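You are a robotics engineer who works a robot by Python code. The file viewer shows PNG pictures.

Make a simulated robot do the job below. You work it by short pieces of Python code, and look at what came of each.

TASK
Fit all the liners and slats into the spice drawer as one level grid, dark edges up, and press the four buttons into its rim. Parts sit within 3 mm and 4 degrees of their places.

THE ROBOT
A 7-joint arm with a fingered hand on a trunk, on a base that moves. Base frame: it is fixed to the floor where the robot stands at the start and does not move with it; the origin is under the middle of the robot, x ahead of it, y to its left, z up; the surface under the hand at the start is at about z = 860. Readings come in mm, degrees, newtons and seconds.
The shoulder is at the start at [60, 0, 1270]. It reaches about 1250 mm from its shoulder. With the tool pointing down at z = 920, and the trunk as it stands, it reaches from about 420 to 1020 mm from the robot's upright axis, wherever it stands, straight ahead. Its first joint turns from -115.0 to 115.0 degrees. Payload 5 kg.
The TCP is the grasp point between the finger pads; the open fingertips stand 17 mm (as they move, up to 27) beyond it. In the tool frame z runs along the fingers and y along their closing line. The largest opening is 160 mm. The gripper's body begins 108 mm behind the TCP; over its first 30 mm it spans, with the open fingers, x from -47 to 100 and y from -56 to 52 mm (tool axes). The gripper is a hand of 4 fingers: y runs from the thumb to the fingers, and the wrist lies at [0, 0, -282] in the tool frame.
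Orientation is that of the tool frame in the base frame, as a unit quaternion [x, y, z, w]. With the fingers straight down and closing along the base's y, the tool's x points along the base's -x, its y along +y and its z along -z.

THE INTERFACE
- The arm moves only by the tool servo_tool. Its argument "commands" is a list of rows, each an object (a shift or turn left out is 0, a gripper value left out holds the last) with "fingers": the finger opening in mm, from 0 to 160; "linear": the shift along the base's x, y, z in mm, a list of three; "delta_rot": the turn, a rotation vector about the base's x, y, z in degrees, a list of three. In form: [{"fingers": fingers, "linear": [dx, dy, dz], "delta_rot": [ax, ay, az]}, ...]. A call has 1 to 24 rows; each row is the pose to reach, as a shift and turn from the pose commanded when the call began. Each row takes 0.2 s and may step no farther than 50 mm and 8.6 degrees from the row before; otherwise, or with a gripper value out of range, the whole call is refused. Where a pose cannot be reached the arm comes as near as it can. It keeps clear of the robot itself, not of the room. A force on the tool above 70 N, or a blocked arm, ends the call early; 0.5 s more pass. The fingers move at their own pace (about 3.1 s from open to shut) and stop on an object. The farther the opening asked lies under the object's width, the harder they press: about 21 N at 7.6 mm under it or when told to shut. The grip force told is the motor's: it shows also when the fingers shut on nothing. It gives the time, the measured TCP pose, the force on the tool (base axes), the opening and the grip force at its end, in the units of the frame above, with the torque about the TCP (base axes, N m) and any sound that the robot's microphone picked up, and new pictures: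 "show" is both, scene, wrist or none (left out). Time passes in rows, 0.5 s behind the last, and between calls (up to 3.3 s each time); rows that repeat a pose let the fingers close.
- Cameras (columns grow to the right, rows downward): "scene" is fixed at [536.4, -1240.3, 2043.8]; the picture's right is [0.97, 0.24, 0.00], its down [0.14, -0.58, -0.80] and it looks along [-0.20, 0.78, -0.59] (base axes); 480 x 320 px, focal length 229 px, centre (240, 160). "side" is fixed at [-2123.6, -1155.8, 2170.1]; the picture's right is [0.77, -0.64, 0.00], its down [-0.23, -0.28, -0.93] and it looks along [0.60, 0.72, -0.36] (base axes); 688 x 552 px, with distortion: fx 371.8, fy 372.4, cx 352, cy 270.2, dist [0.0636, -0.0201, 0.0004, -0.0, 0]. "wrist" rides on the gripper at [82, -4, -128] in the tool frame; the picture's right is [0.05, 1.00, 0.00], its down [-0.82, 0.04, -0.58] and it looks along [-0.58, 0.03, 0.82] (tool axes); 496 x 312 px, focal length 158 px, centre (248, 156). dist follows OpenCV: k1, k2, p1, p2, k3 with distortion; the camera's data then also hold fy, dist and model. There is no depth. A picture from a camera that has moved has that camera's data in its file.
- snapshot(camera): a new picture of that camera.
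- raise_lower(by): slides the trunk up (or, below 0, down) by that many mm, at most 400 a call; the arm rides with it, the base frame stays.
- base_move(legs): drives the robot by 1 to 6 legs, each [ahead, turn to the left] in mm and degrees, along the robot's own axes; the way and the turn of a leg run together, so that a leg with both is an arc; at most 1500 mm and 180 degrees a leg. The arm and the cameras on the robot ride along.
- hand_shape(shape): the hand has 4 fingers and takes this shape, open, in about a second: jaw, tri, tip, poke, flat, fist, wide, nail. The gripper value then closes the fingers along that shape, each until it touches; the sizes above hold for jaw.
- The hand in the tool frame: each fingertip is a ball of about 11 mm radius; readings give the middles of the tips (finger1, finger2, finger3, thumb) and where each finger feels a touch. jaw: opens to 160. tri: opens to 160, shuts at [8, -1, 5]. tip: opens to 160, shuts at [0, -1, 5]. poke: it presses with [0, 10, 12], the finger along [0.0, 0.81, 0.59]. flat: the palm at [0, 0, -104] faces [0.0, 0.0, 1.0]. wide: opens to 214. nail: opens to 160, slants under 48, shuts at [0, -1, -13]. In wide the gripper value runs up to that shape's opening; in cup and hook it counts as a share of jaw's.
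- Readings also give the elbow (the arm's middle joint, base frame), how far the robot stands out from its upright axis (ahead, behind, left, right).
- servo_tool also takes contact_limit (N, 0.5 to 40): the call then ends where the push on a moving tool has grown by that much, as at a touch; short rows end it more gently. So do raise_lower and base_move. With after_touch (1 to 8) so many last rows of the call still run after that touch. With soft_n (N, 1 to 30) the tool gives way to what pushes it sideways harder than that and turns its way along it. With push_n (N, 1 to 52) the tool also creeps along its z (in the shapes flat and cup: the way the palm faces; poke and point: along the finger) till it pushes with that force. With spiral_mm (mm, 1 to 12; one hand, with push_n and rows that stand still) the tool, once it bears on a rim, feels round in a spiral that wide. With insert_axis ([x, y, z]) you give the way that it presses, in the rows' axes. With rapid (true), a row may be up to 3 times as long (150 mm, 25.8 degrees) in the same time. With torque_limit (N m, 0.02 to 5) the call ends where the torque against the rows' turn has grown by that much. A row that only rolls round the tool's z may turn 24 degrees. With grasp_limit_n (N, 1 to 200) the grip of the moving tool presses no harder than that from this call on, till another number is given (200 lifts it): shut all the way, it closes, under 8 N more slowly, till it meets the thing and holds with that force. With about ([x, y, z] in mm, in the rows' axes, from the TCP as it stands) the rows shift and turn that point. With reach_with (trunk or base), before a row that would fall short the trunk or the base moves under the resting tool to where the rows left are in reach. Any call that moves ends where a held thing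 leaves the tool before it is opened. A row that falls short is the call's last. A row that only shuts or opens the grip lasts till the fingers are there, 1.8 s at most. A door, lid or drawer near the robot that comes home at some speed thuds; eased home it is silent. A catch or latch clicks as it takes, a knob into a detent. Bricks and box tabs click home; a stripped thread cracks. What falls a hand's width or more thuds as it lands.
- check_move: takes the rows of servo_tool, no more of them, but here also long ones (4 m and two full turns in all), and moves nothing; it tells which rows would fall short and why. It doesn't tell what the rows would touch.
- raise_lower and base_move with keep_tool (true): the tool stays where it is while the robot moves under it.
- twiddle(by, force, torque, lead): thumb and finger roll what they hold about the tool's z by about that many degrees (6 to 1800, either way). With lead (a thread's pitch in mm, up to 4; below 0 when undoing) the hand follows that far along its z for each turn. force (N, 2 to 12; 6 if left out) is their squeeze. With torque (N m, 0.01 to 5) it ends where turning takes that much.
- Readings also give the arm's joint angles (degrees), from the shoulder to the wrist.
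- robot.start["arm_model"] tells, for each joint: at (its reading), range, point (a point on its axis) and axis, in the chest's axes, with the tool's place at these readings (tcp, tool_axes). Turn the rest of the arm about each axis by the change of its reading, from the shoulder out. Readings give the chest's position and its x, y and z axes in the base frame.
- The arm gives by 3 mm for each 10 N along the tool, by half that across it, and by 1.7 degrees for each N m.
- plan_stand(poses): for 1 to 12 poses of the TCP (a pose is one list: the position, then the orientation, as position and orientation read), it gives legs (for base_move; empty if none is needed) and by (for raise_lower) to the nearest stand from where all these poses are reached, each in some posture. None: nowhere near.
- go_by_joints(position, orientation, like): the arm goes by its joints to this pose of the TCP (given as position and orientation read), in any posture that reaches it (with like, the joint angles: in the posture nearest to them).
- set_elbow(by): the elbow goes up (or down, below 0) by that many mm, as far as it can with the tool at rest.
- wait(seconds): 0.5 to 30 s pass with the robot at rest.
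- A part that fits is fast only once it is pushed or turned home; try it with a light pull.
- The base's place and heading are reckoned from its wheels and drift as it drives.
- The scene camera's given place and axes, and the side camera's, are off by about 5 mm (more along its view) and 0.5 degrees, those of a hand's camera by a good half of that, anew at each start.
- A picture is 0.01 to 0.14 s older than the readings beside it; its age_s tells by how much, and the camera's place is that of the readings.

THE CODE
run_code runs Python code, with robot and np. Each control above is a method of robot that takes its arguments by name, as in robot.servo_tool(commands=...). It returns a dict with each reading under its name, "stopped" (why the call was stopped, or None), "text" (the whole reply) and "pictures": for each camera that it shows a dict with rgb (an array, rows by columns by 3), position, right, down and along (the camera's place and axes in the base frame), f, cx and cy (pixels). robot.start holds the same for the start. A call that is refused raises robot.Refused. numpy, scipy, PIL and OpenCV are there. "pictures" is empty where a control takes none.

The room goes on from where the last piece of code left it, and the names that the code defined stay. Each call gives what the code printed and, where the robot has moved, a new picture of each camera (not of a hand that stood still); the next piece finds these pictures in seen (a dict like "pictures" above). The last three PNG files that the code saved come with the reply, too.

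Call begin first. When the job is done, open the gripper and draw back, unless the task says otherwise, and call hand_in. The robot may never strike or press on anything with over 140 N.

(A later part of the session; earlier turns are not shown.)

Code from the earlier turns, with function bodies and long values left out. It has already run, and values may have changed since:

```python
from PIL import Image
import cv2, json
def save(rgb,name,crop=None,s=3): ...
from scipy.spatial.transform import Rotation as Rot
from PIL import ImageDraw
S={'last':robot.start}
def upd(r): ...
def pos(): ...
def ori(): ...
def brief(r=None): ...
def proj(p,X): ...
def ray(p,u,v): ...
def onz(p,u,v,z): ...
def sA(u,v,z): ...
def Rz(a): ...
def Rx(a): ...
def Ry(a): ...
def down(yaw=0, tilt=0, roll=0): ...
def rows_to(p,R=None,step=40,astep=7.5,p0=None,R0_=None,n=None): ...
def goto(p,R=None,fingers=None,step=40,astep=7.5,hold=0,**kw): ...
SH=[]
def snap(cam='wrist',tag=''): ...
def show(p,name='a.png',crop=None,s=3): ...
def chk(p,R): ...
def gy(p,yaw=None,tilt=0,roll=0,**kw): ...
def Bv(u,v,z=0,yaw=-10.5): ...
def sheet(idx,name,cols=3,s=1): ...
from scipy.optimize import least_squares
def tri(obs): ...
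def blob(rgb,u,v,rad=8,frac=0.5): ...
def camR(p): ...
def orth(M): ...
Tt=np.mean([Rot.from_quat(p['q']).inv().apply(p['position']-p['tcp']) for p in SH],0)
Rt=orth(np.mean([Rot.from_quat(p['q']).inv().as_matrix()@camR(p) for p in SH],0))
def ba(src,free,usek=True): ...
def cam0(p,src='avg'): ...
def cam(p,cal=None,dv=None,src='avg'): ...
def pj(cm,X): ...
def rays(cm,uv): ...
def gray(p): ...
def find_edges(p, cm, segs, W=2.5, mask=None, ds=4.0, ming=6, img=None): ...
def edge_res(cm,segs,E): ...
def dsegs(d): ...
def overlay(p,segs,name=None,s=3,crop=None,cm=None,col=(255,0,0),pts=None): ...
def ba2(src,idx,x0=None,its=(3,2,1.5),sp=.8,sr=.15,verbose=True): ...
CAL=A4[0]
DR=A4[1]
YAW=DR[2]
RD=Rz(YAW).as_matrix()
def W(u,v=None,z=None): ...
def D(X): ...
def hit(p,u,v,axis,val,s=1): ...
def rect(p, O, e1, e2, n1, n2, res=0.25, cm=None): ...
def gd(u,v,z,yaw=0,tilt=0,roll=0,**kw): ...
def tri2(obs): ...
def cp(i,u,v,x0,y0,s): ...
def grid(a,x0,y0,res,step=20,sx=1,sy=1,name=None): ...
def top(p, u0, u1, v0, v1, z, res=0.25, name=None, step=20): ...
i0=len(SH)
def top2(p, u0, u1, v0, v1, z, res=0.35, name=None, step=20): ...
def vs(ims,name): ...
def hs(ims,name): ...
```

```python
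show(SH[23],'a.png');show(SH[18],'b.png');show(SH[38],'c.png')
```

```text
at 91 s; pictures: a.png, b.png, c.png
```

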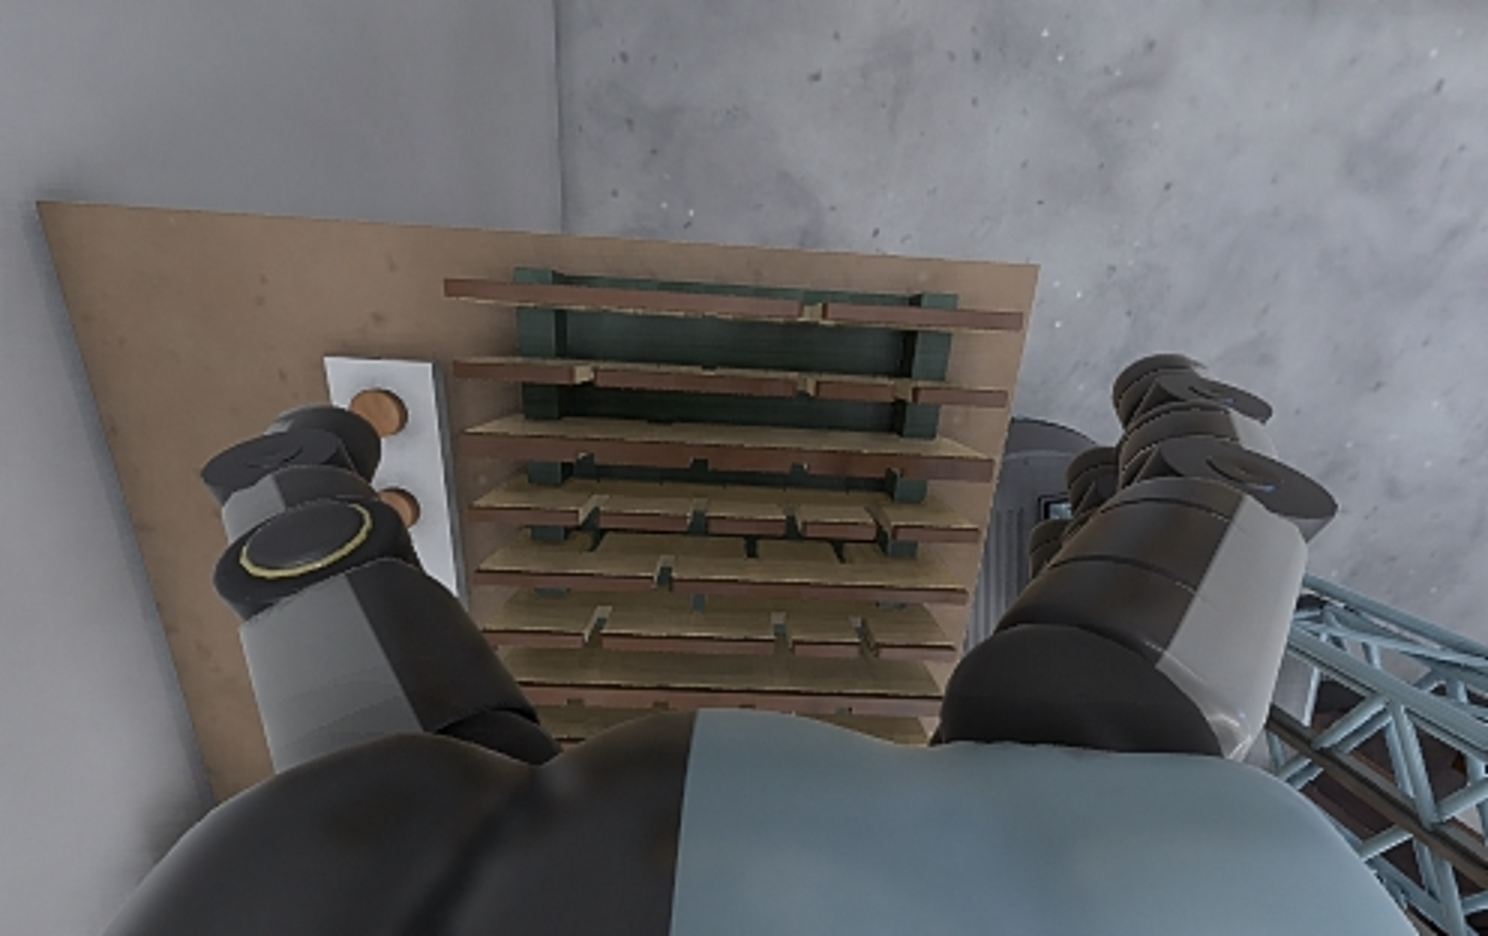

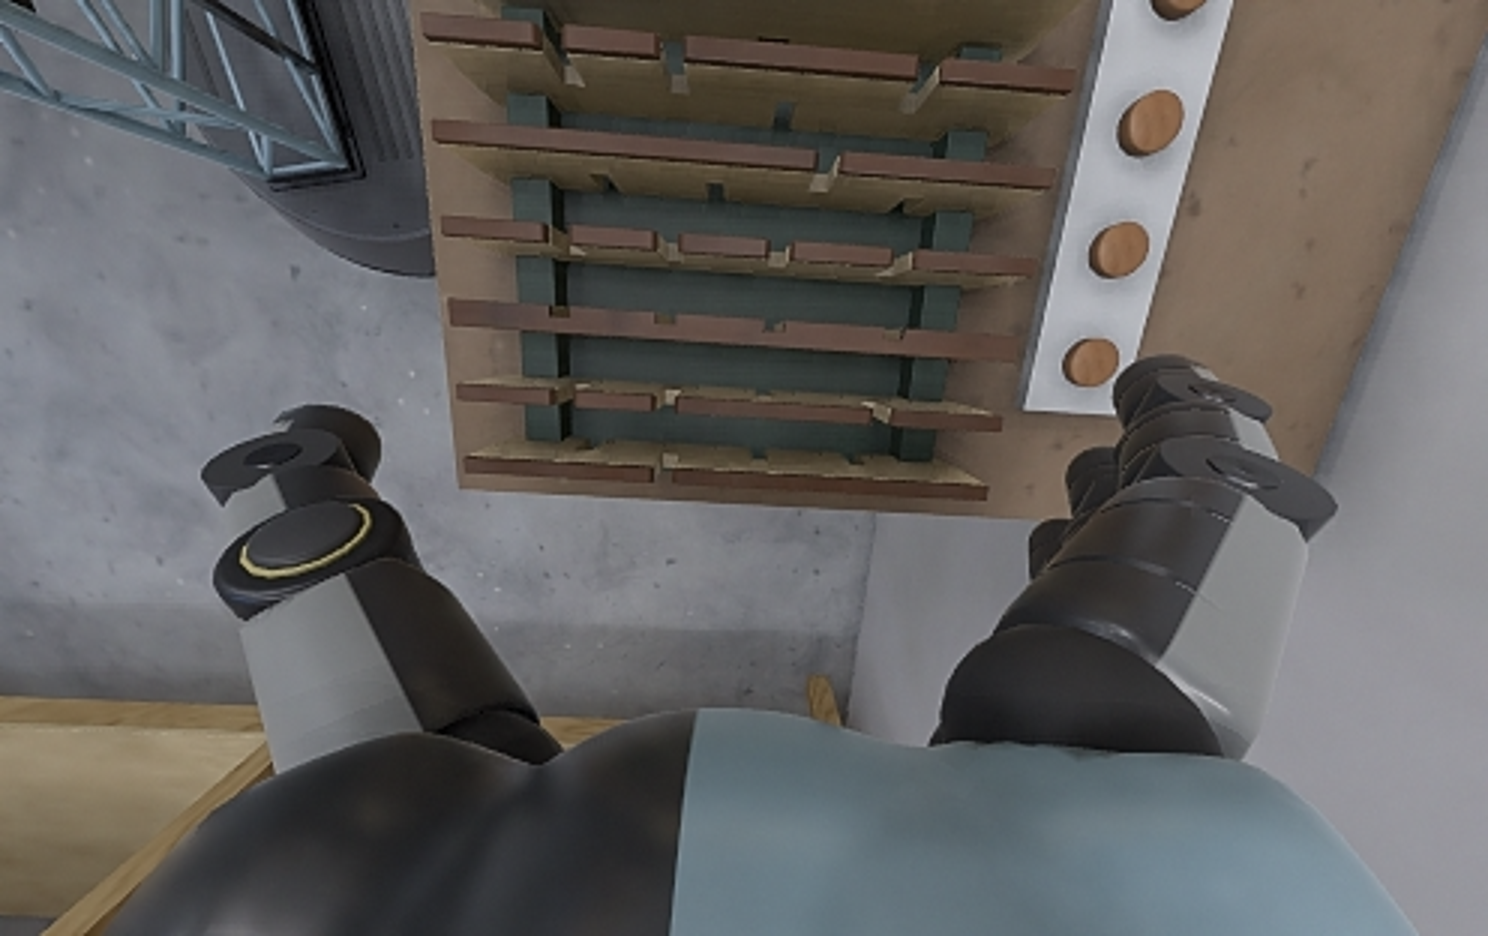

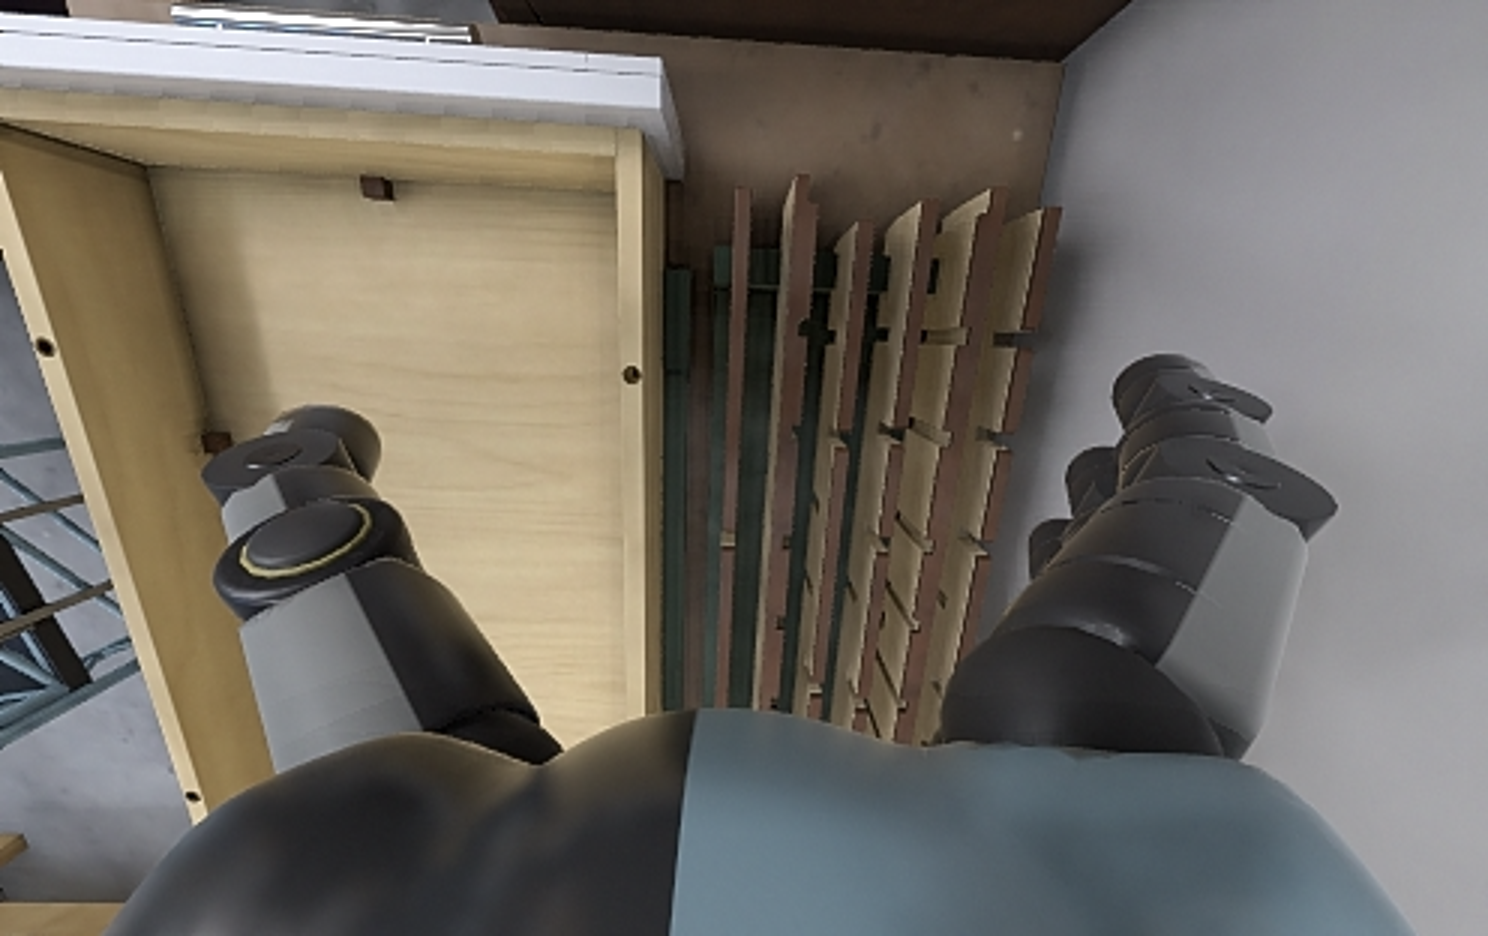

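```python
for i,u,v,z in [(23,556,10,0),(23,561,220,0),(18,876,520,0),(18,848,710,0),(23,38,202,860),(23,1039,265,860),(23,205,780,860),(38,1062,62,860),(38,1130,2,860),(18,1487,35,860),(18,1320,470,860)]:
    print(i,hit(SH[i],u,v,2,z,3))
print(hit(SH[38],1130,2,1,333,3))
gd(100,0,1100,-90,0)
gd(-40,-200,1120,-90,0)
gd(-40,-450,1120,-90,0)
r=upd(robot.hand_shape(shape='jaw'))
for w in (100,60,40,25,10):
    r=upd(robot.servo_tool(commands=[dict(fingers=w)]*3));print(w,r['grip_width'],r['fingertips'],r['stands out'])
    if w==25: p=snap(tag='hand');show(p,'a.png');q=snap('scene');show(q,'b.png',(220,100,340,260),8)
```

```text
23 [  386.44 -1201.24     0.  ]
23 [ 393.51 -822.12    0.  ]
18 [ 395.11 -976.58    0.  ]
18 [  394.69 -1577.26     0.  ]
23 [ 381.87 -642.87  860.  ]
23 [-172.52 -643.26  860.  ]
23 [ 386.42 -247.43  860.  ]
38 [381.3  324.08 860.  ]
38 [413.53 354.38 860.  ]
18 [ 384.35 -361.14  860.  ]
18 [ 387.99 -598.68  860.  ]
[389.77 333.   895.79]
100 99.4 [[29.5, 59.3, 7.4], [0.5, 59.0, 7.2], [-29.6, 60.0, 6.8], [0.1, -61.9, 5.4]] [594.0, 310.0, 350.0, 462.0]
60 59.4 [[29.9, 41.0, 5.7], [-0.3, 40.4, 5.9], [-29.5, 40.6, 5.7], [-0.1, -43.0, 3.1]] [587.0, 310.0, 350.0, 462.0]
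40 39.8 [[29.7, 30.2, 5.9], [-0.2, 29.8, 6.0], [-29.7, 29.9, 6.2], [-0.4, -32.2, 4.3]] [582.0, 310.0, 350.0, 462.0]
25 25.7 [[30.4, 23.2, 6.0], [0.2, 23.0, 6.6], [-29.8, 23.1, 5.4], [-0.5, -24.9, 3.7]] [578.0, 310.0, 350.0, 462.0]
10 9.4 [[30.2, 15.1, 6.5], [-0.5, 15.5, 6.2], [-30.3, 14.9, 7.5], [0.1, -17.1, 3.7]] [571.0, 310.0, 350.0, 462.0]
at 106 s; pictures: scene, wrist, side, a.png, b.png
```

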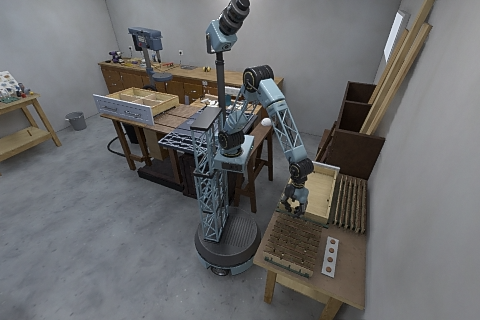

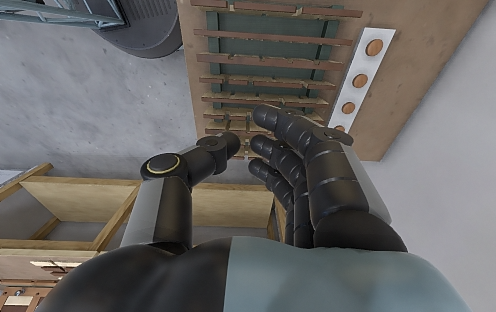

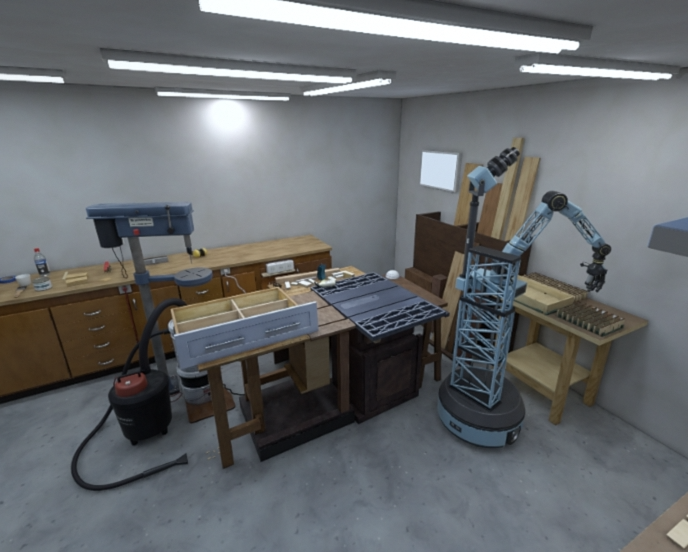

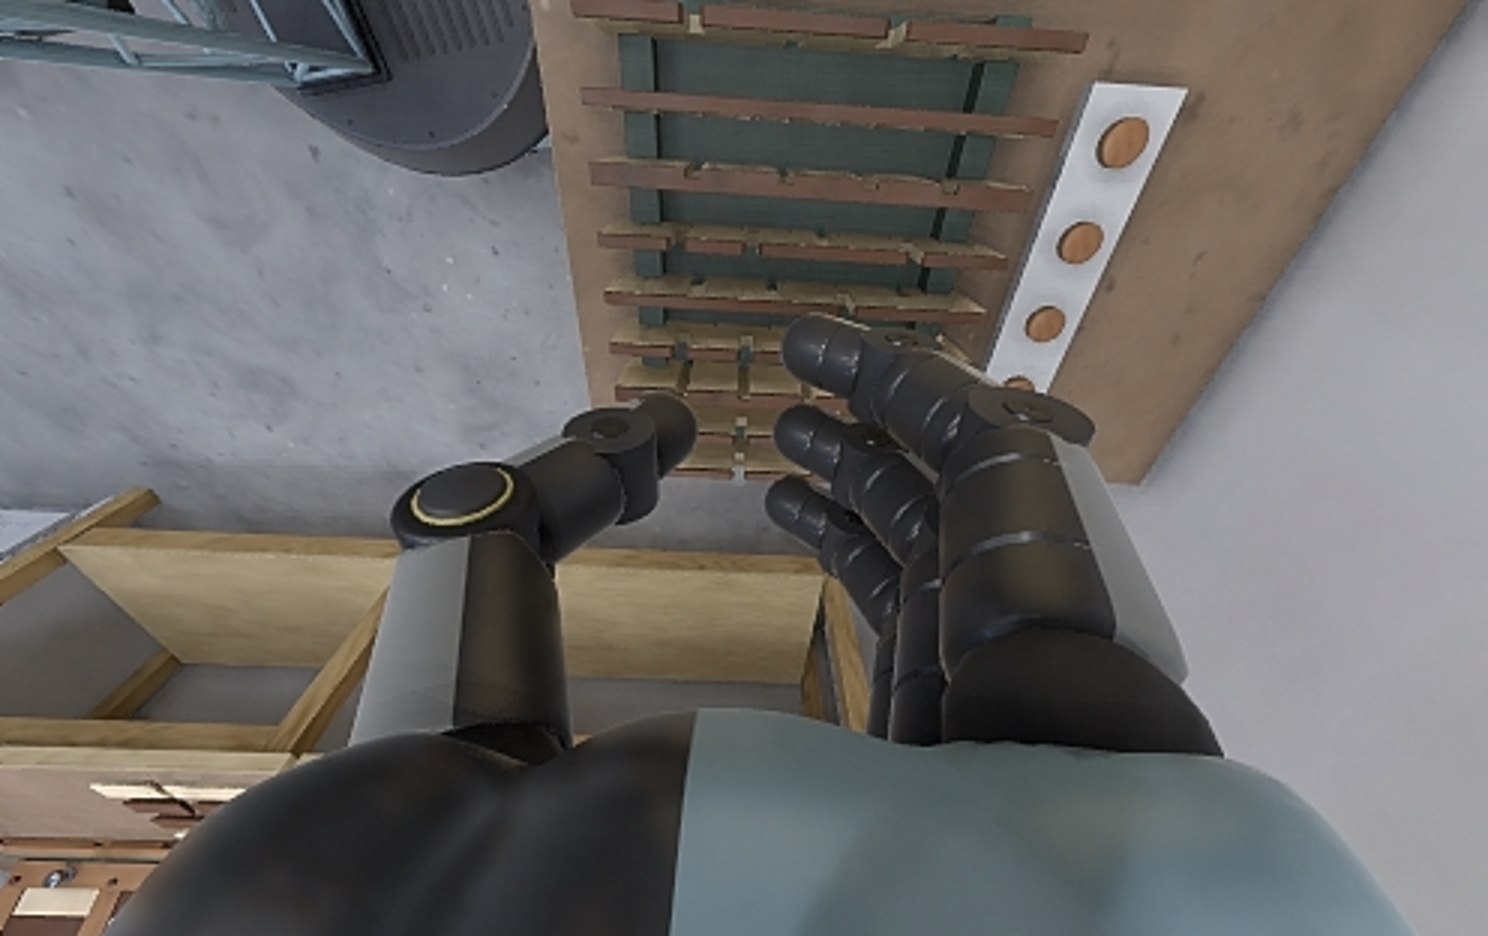

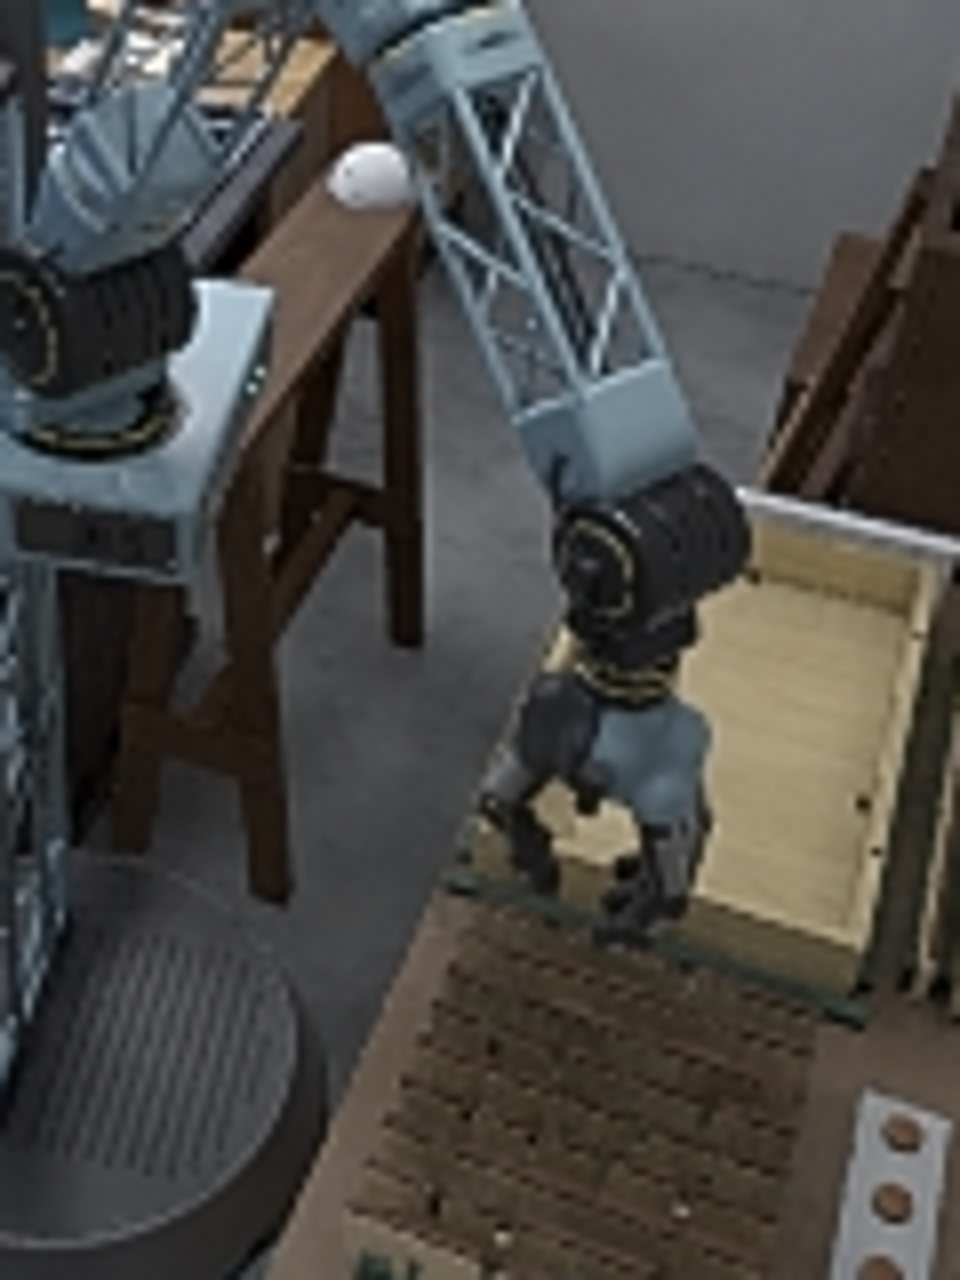

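```python
RCT=Rt@Rot.from_rotvec(np.radians(CAL['dr'])).as_matrix();TCT=Tt+Rt@CAL['dt']
CMT=(RCT,TCT,CAL)
def hitT(u,v,axis,val,s=3):
    uv=(np.array([u,v])+.5)/s-.5;d=rays(CMT,uv)[0];return TCT+d*(val-TCT[axis])/d[axis]
print('tips px',(pj(CMT,[[30.4,23.2,6],[0,23,6.2],[-29.8,23.1,6],[0,-24.9,3.7]])+.5)*3-.5)
for n,u,v,x in [('thumb IP',610,428,12),('thumb IP out',563,428,12),('thumb MP',462,492,14),('thumb MP out',392,505,14),('thumb base out',352,745,8),('f1 DIP',900,338,41),('f1 PIP',1028,408,42),('f1 PIP out',1094,430,42),('f1 base out',1188,672,38)]:
    print(n,hitT(u,v,0,x))
r=upd(robot.hand_shape(shape='wide'));upd(robot.servo_tool(commands=[dict(fingers=214)]*2))
gd(0,-560,1100,0,0);gd(0,-610,1050,80,0);gd(0,-615,1000,90,-20)
gd(0,-615,960,90,-40,hold=2);brief();print(S['last']['joint angles']);p=snap(tag='A8face');show(p,'a.png')
a=rect(p,[-145,-611,935],[1,0,0],[0,0,-1],290,80,.2);grid(a,-145,935,.2,10,1,-1,'b.png')
```

```text
tips px [[815.66 348.82]
 [802.02 434.22]
 [792.14 502.26]
 [659.73 430.88]]
thumb IP [ 12.   -35.61 -15.84]
thumb IP out [ 12.   -48.42 -17.12]
thumb MP [ 14.   -60.25 -49.59]
thumb MP out [ 14.   -72.27 -54.94]
thumb base out [  8.   -53.36 -99.91]
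f1 DIP [ 41.    41.87 -10.85]
f1 PIP [ 42.    56.36 -49.87]
f1 PIP out [ 42.    64.94 -57.41]
f1 base out [  38.     49.05 -103.21]
t 115.5 p [621.3, -562.4, 1019.2] q [-0.604, 0.79, 0.067, 0.085] F [0.2, -0.8, 0.0] T [-0.01, -0.03, -0.03] w 213.9 gf 0.2 stop None
[95.2, 100.8, 105.3, 87.2, -89.1, 103.4, -172.8]
at 116 s; pictures: scene, wrist, side, a.png, b.png
```

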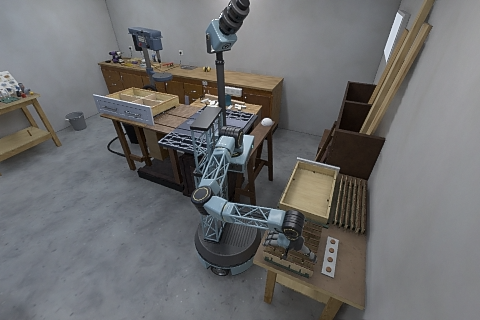

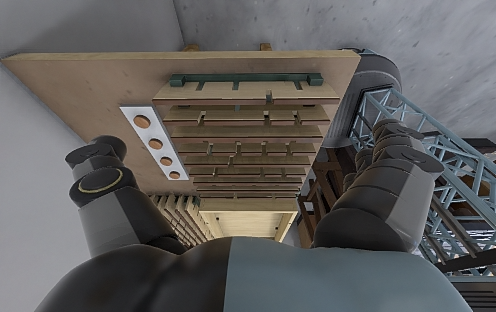

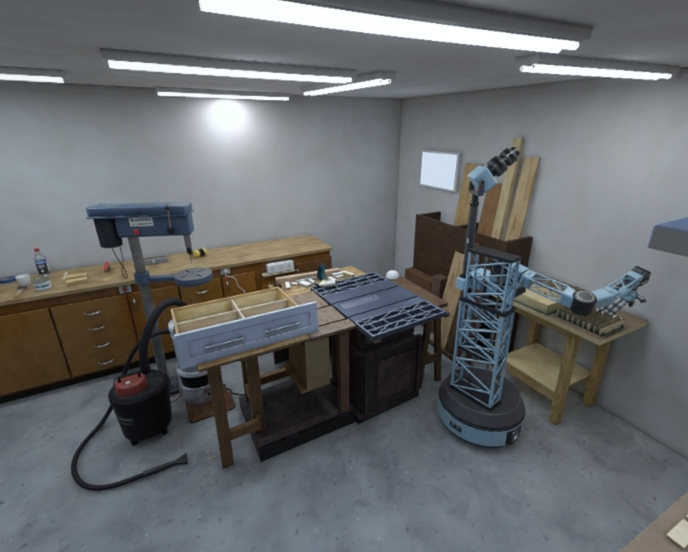

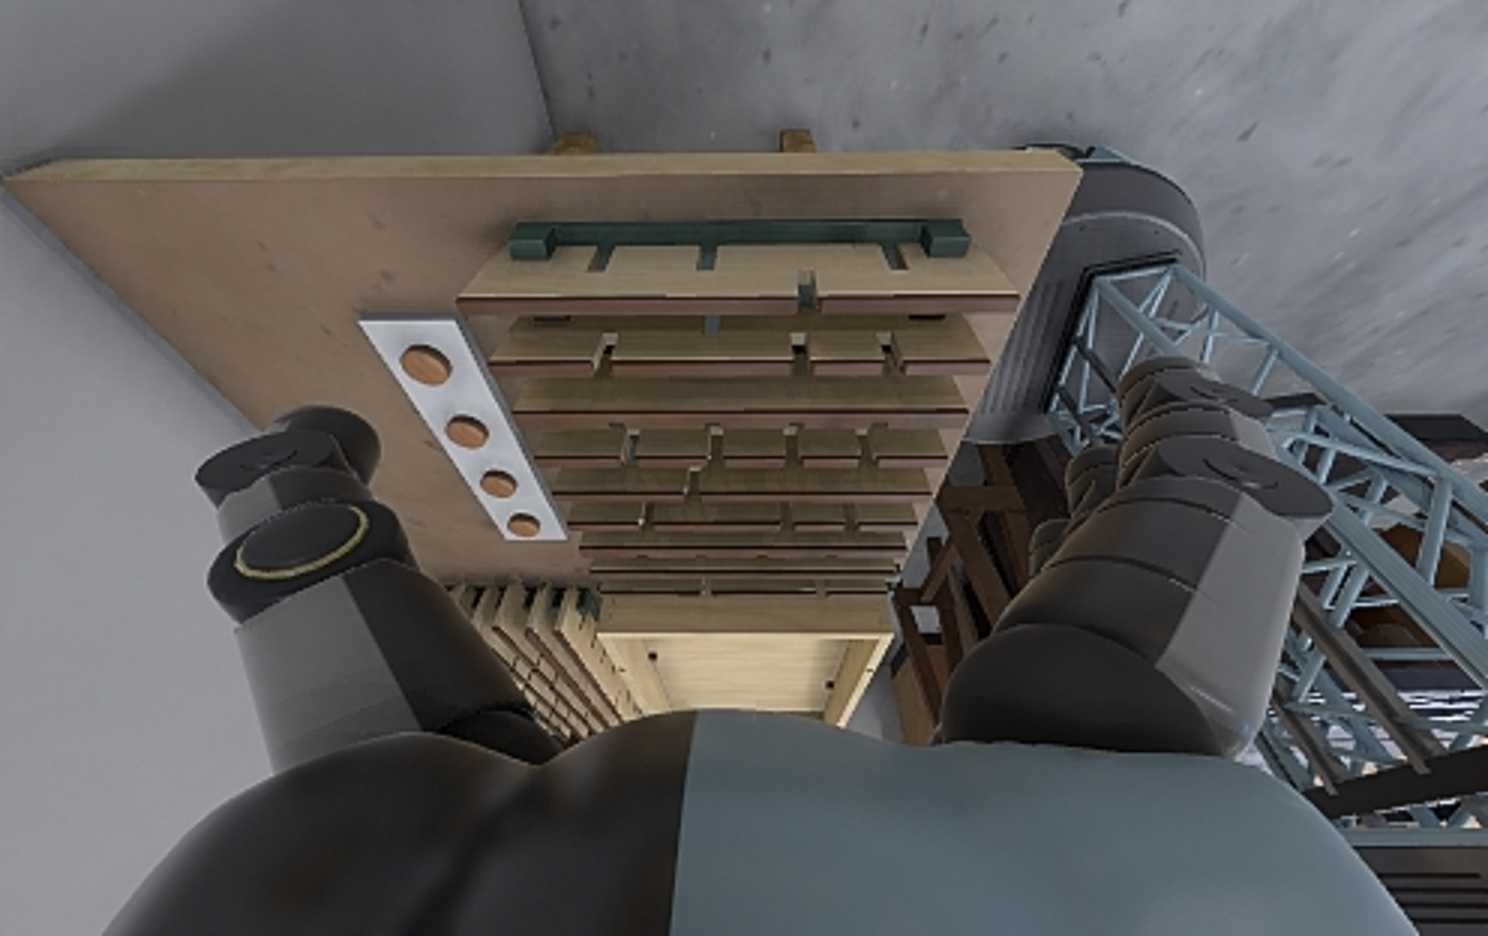

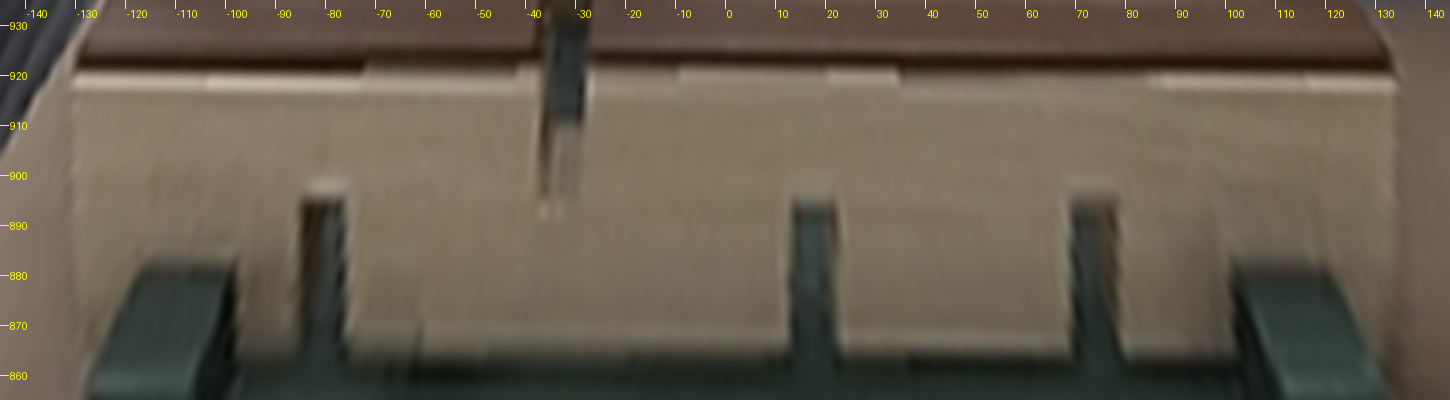

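```python
print(S['last']['text'])
r=goto(W(0,-600,1080),down(YAW+50,0),step=25,astep=4);S['yaw']=YAW+50;print(r['joint angles'],r['elbow'])
r=gd(0,-550,1090,0,0,step=25,astep=5);print(r['joint angles'],r['elbow'])
r=upd(robot.set_elbow(by=400));print(r['text'])
```

```text
t: 115.5
position: [621.3, -562.4, 1019.2]
orientation: [-0.604, 0.79, 0.067, 0.085]
contact_force: [0.2, -0.8, 0.0]
ft_torque: [-0.01, -0.03, -0.03]
grip_width: 213.9
grasp_force: 0.2
shape: wide
fingertips: [[30.2, 119.8, -11.8], [0.6, 117.7, -10.4], [-30.2, 119.3, -12.3], [0.3, -119.7, -16.2]]
joint angles: [95.2, 100.8, 105.3, 87.2, -89.1, 103.4, -172.8]
elbow: [171.0, -494.9, 1189.8]
out of reach, approached as far as the arm can: row 1 (row 1: joint 7 at its end (1 is at the shoulder); short by 15.0 mm and 7.0 degrees)
joints allow a turn about the tool's z of: [340.0, 0.0]
trunk travel left (down, up): [-625.0, 365.0]
robot x, y, heading: [116.0, 0.4, -0.1]
stands out: [638.0, 310.0, 350.0, 697.0]
chest position: [116.4, -1.2, 1270.5]
chest axes: [[1.0, -0.0017, 0.0], [0.0017, 1.0, 0.0001], [0.0, -0.0001, 1.0]]
[95.9, 88.3, 98.3, 95.1, -87.7, 98.2, -129.4] [170.1, -502.9, 1293.9]
[95.3, 85.9, 98.4, 99.8, -84.6, 97.4, -73.4] [171.1, -499.6, 1306.9]
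t: 125.1
position: [632.4, -502.8, 1090.4]
orientation: [0.1, 0.995, 0.0, 0.002]
contact_force: [-0.4, 0.7, -0.3]
ft_torque: [0.03, -0.03, -0.01]
grip_width: 213.9
grasp_force: 0.2
shape: wide
fingertips: [[30.2, 119.8, -11.8], [0.6, 117.7, -10.4], [-30.2, 119.3, -12.3], [0.3, -119.7, -16.2]]
joint angles: [60.1, 34.6, 16.6, 99.7, -12.7, 47.3, -116.3]
elbow: [346.5, -271.3, 1650.9]
out of reach, approached as far as the arm can: row 1
trunk travel left (down, up): [-620.0, 370.0]
robot x, y, heading: [116.0, 0.4, -0.1]
stands out: [584.0, 310.0, 350.0, 638.0]
chest position: [117.2, -1.4, 1264.0]
chest axes: [[1.0, -0.0017, 0.0002], [0.0017, 1.0, 0.0004], [-0.0002, -0.0004, 1.0]]
at 125 s; pictures: scene, wrist, side
```

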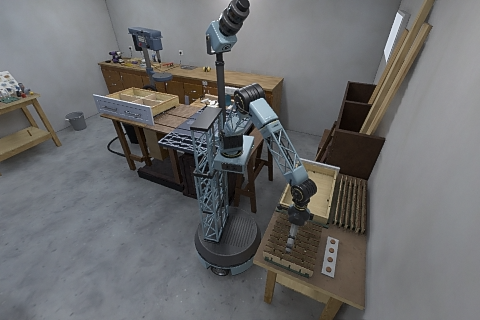

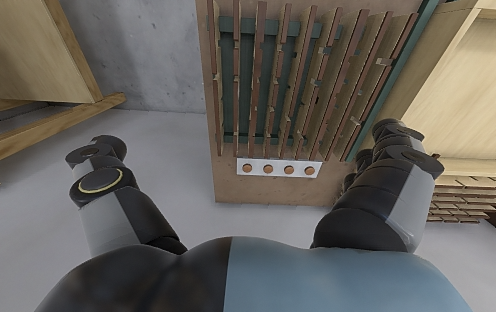

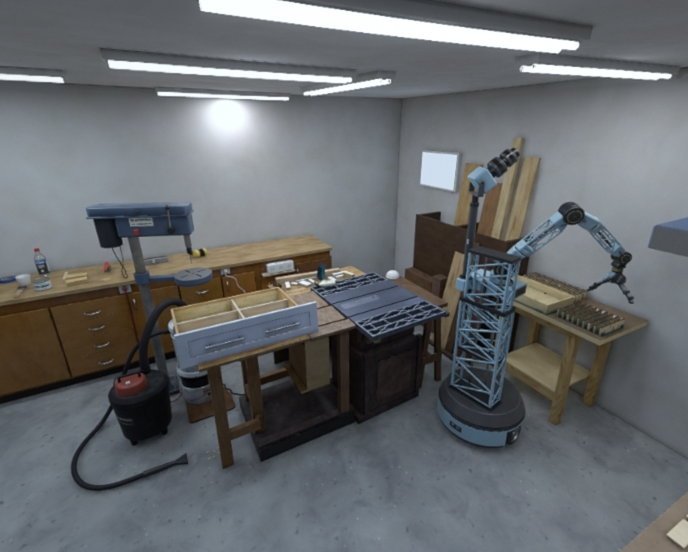

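```python
_goto=goto
def goto(p,R=None,fingers=None,step=40,astep=7.5,hold=0,check=True,**kw):
    if check and (R is not None or np.linalg.norm(np.array(p)-pos())>60):
        t=robot.check_move(commands=rows_to(p,R,n=8))['text']
        if not t.startswith('every row'): raise RuntimeError(t)
    r=_goto(p,R,fingers,step,astep,hold,**kw)
    if 'out of reach' in r['text']: print('!!',[l for l in r['text'].split('\n') if 'out of reach' in l])
    return r
def grip(w,n=2,**kw): return upd(robot.servo_tool(commands=[dict(fingers=w)]*n,**kw))
gd(0,0,1100,0,0)
ims=[]
for sh in ('jaw','tri','tip','nail'):
    upd(robot.hand_shape(shape=sh));grip(60)
    for w in (22,8):
        r=grip(w,3);print(sh,w,r['grip_width'],r['fingertips'])
        p=snap(tag='hand_%s_%d'%(sh,w));ims.append(np.array(Image.fromarray(p['rgb']).crop((100,70,420,260)).resize((736,437),Image.BICUBIC)))
vs([np.hstack(ims[0:2]),np.hstack(ims[2:4])],'a.png');vs([np.hstack(ims[4:6]),np.hstack(ims[6:8])],'b.png')
```

```text
jaw 22 22.5 [[29.7, 20.4, 6.0], [0.1, 21.3, 5.8], [-29.7, 21.0, 5.8], [-0.2, -23.3, 3.7]]
jaw 8 8.6 [[29.8, 14.9, 5.3], [0.3, 14.8, 5.5], [-30.8, 13.9, 6.3], [0.1, -16.1, 4.1]]
tri 22 23.2 [[30.2, 20.5, 6.2], [-0.3, 21.0, 6.8], [-30.3, 122.5, -13.3], [0.9, -22.8, 4.5]]
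tri 8 6.7 [[30.1, 14.1, 6.3], [0.3, 14.4, 6.3], [-30.2, 124.2, -13.4], [0.2, -15.8, 4.0]]
tip 22 21.9 [[29.5, 125.2, -15.0], [0.4, 21.1, 6.3], [-29.7, 124.7, -14.8], [-0.4, -23.0, 3.2]]
tip 8 8.9 [[29.9, 123.9, -14.6], [0.6, 14.1, 6.8], [-29.7, 124.7, -14.8], [0.6, -17.4, 4.2]]
nail 22 22.0 [[30.6, 123.9, -14.9], [-0.9, 20.9, -12.2], [-30.1, 122.0, -12.6], [-0.5, -23.9, -14.6]]
nail 8 7.8 [[30.7, 125.0, -14.8], [-0.7, 13.8, -13.1], [-29.9, 125.1, -14.8], [-0.9, -16.9, -14.6]]
at 159 s; pictures: scene, wrist, side, a.png, b.png
```

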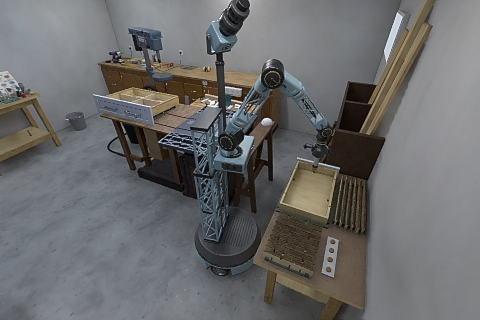

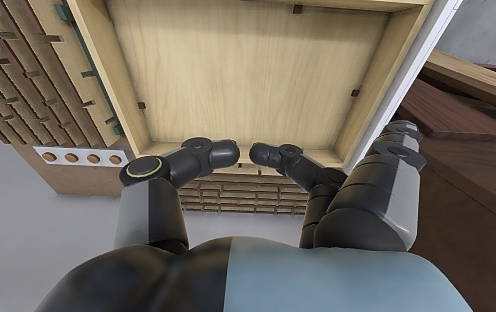

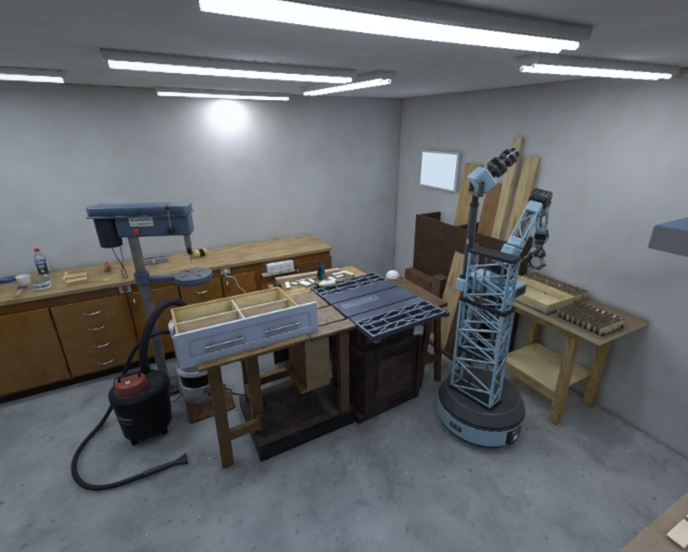

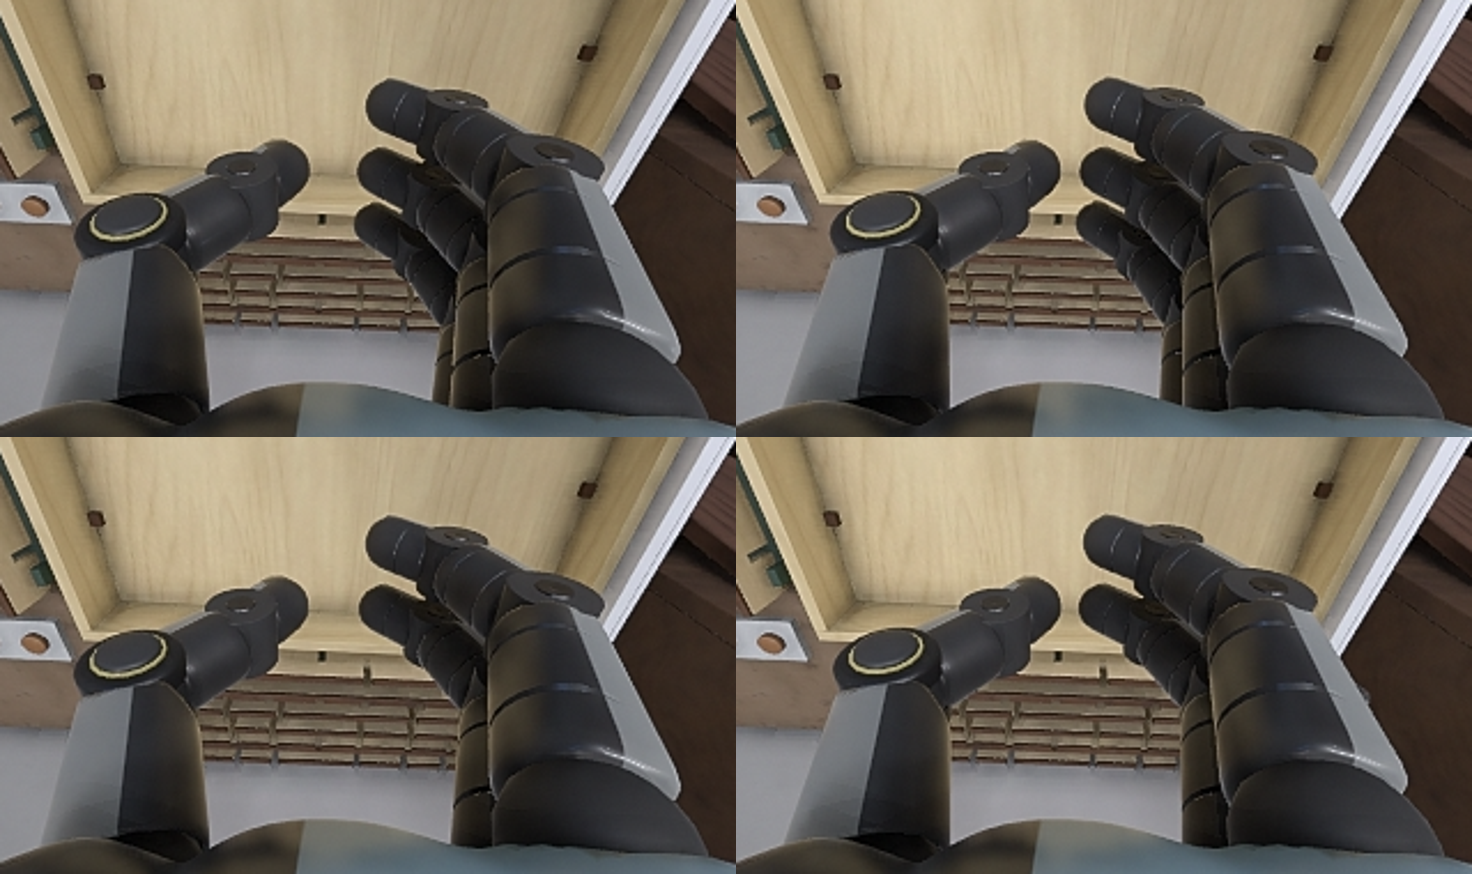

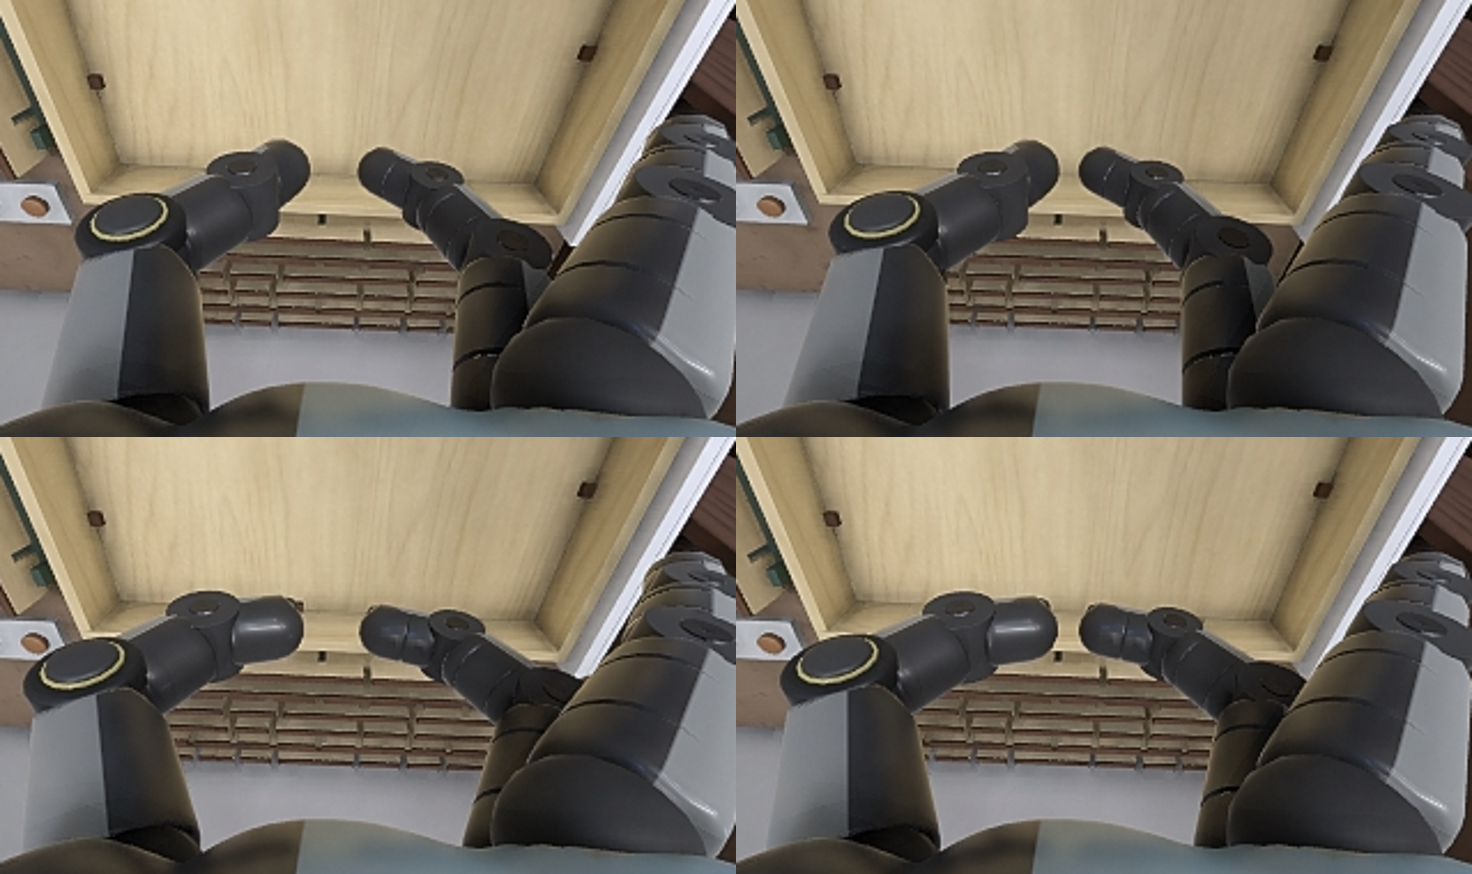

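```python
upd(robot.hand_shape(shape='jaw'));grip(24)
gd(0,-60,1000,-90,15,hold=2)
def handmask(p):
    a=p['rgb'].astype(float);m=(a[...,2]/(a[...,0]+1)>0.80)|(a.mean(2)<60)
    return m
ms=[]
for w in (24,14,5):
    grip(w);p=snap(tag='m');ms.append(handmask(p))
show(p,'a.png')
polyL=np.array([(700,440),(715,405),(690,385),(640,392),(585,408),(520,455),(440,460),(388,490),(385,550),(345,750),(200,805),(90,935),(1430,935),(1350,810),(1230,750),(1190,660),(1095,450),(1098,405),(1040,380),(950,332),(830,308),(770,312),(738,345),(745,390),(735,420),(730,510),(790,565),(850,625),(870,735),(790,705),(690,705),(610,735),(590,570),(660,535),(700,490),(725,440)])/3
MJ=np.zeros((312,496),np.uint8);cv2.fillPoly(MJ,[polyL.round().astype(np.int32)],1);MJ=cv2.dilate(MJ,np.ones((5,5),np.uint8))
a=p['rgb'].copy();a[MJ>0,0]=200;save(a,'b.png',None,2)
def locate(p,segs=None,mask=None,its=(3,1.5),verbose=False,sp=.5,sr=.08):
    segs=segs if segs is not None else dsegs(DR);mask=MJ if mask is None else mask
    dv=np.zeros(6)
    for Wd in its:
        E=find_edges(p,cam(p,None,dv),segs,Wd,mask)
        if len(E)<10: print('few edges');break
        f=lambda x:np.r_[edge_res(cam(p,None,x),segs,E)/.4,x/np.array([sp]*3+[sr]*3)]
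        s=least_squares(f,dv,loss='soft_l1');dv=s.x
    p['dv']=dv
    if verbose: print('locate n',len(E),'mad %.2f'%np.median(np.abs(edge_res(cam(p),segs,E))),'dv',dv)
    return dv
def tool(p):
    Rc,c,_=cam(p);R=Rc@RCT.T;return c-R@TCT,R
def terr(R,Rn): return np.degrees(Rot.from_matrix(R@Rn.as_matrix().T).as_rotvec())@RD
def rel(d=(0,0,0),rot=(0,0,0),n=1,hold=0,fingers=None,**kw):
    d=RD@np.array(d,float);rot=RD@np.array(rot,float)
    rows=[dict(linear=(d*min(1,(i+1)/n)).tolist(),delta_rot=(rot*min(1,(i+1)/n)).tolist()) for i in range(n+hold)]
    if fingers is not None:
        for r_ in rows:r_['fingers']=fingers
    return upd(robot.servo_tool(commands=rows,**kw))
gd(0,0,1010,0,0,hold=2)
for d in [(0,0,0),(0,.3,0),(0,.3,0),(0,.3,0),(0,-.3,0),(0,-.3,0),(.3,0,0),(.3,0,0),(-.3,0,0),(-.3,0,0),(0,0,-1),(0,0,-20),(0,0,20),(0,0,0)]:
    rel(d,hold=1);p=snap();locate(p);c,R=tool(p);print(d,'read',D(pos()),'vis',D(c),terr(R,down(YAW)));SH.pop()
```

```text
(0, 0, 0) read [   1.1     1.09 1008.6 ] vis [   1.08    0.82 1009.9 ] [ 0.07 -0.31  0.05]
(0, 0.3, 0) read [   1.19    0.6  1009.4 ] vis [   1.61    0.02 1009.77] [ 0.07 -0.29  0.05]
(0, 0.3, 0) read [   1.19    0.6  1009.4 ] vis [   1.67    0.02 1009.73] [ 0.07 -0.29  0.05]
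(0, 0.3, 0) read [   1.07    0.68 1009.4 ] vis [   1.67    0.04 1009.72] [ 0.06 -0.29  0.04]
(0, -0.3, 0) read [   1.19    0.6  1009.4 ] vis [   1.7    -0.01 1009.72] [ 0.07 -0.28  0.04]
(0, -0.3, 0) read [   1.17    0.7  1009.4 ] vis [   1.67    0.02 1009.73] [ 0.06 -0.29  0.04]
(0.3, 0, 0) read [   1.17    0.7  1009.4 ] vis [   1.66    0.03 1009.74] [ 0.07 -0.29  0.05]
(0.3, 0, 0) read [   1.17    0.7  1009.4 ] vis [   1.66    0.03 1009.75] [ 0.07 -0.29  0.04]
(-0.3, 0, 0) read [   1.17    0.7  1009.4 ] vis [   1.67    0.02 1009.75] [ 0.07 -0.29  0.04]
(-0.3, 0, 0) read [   1.17    0.7  1009.4 ] vis [   1.67    0.03 1009.74] [ 0.07 -0.29  0.04]
(0, 0, -1) read [   2.31    0.1  1009.7 ] vis [   1.89   -0.05 1008.6 ] [ 0.1  -0.27  0.05]
(0, 0, -20) read [  0.98   0.15 989.3 ] vis [  0.34  -0.14 989.25] [ 0.08 -0.33  0.05]
(0, 0, 20) read [   2.42   -1.5  1009.7 ] vis [   1.12   -0.97 1009.76] [ 0.13 -0.28  0.04]
(0, 0, 0) read [   2.84   -1.52 1009.4 ] vis [   1.4    -1.16 1009.5 ] [ 0.12 -0.27  0.04]
at 180 s; pictures: scene, wrist, side, a.png, b.png
```

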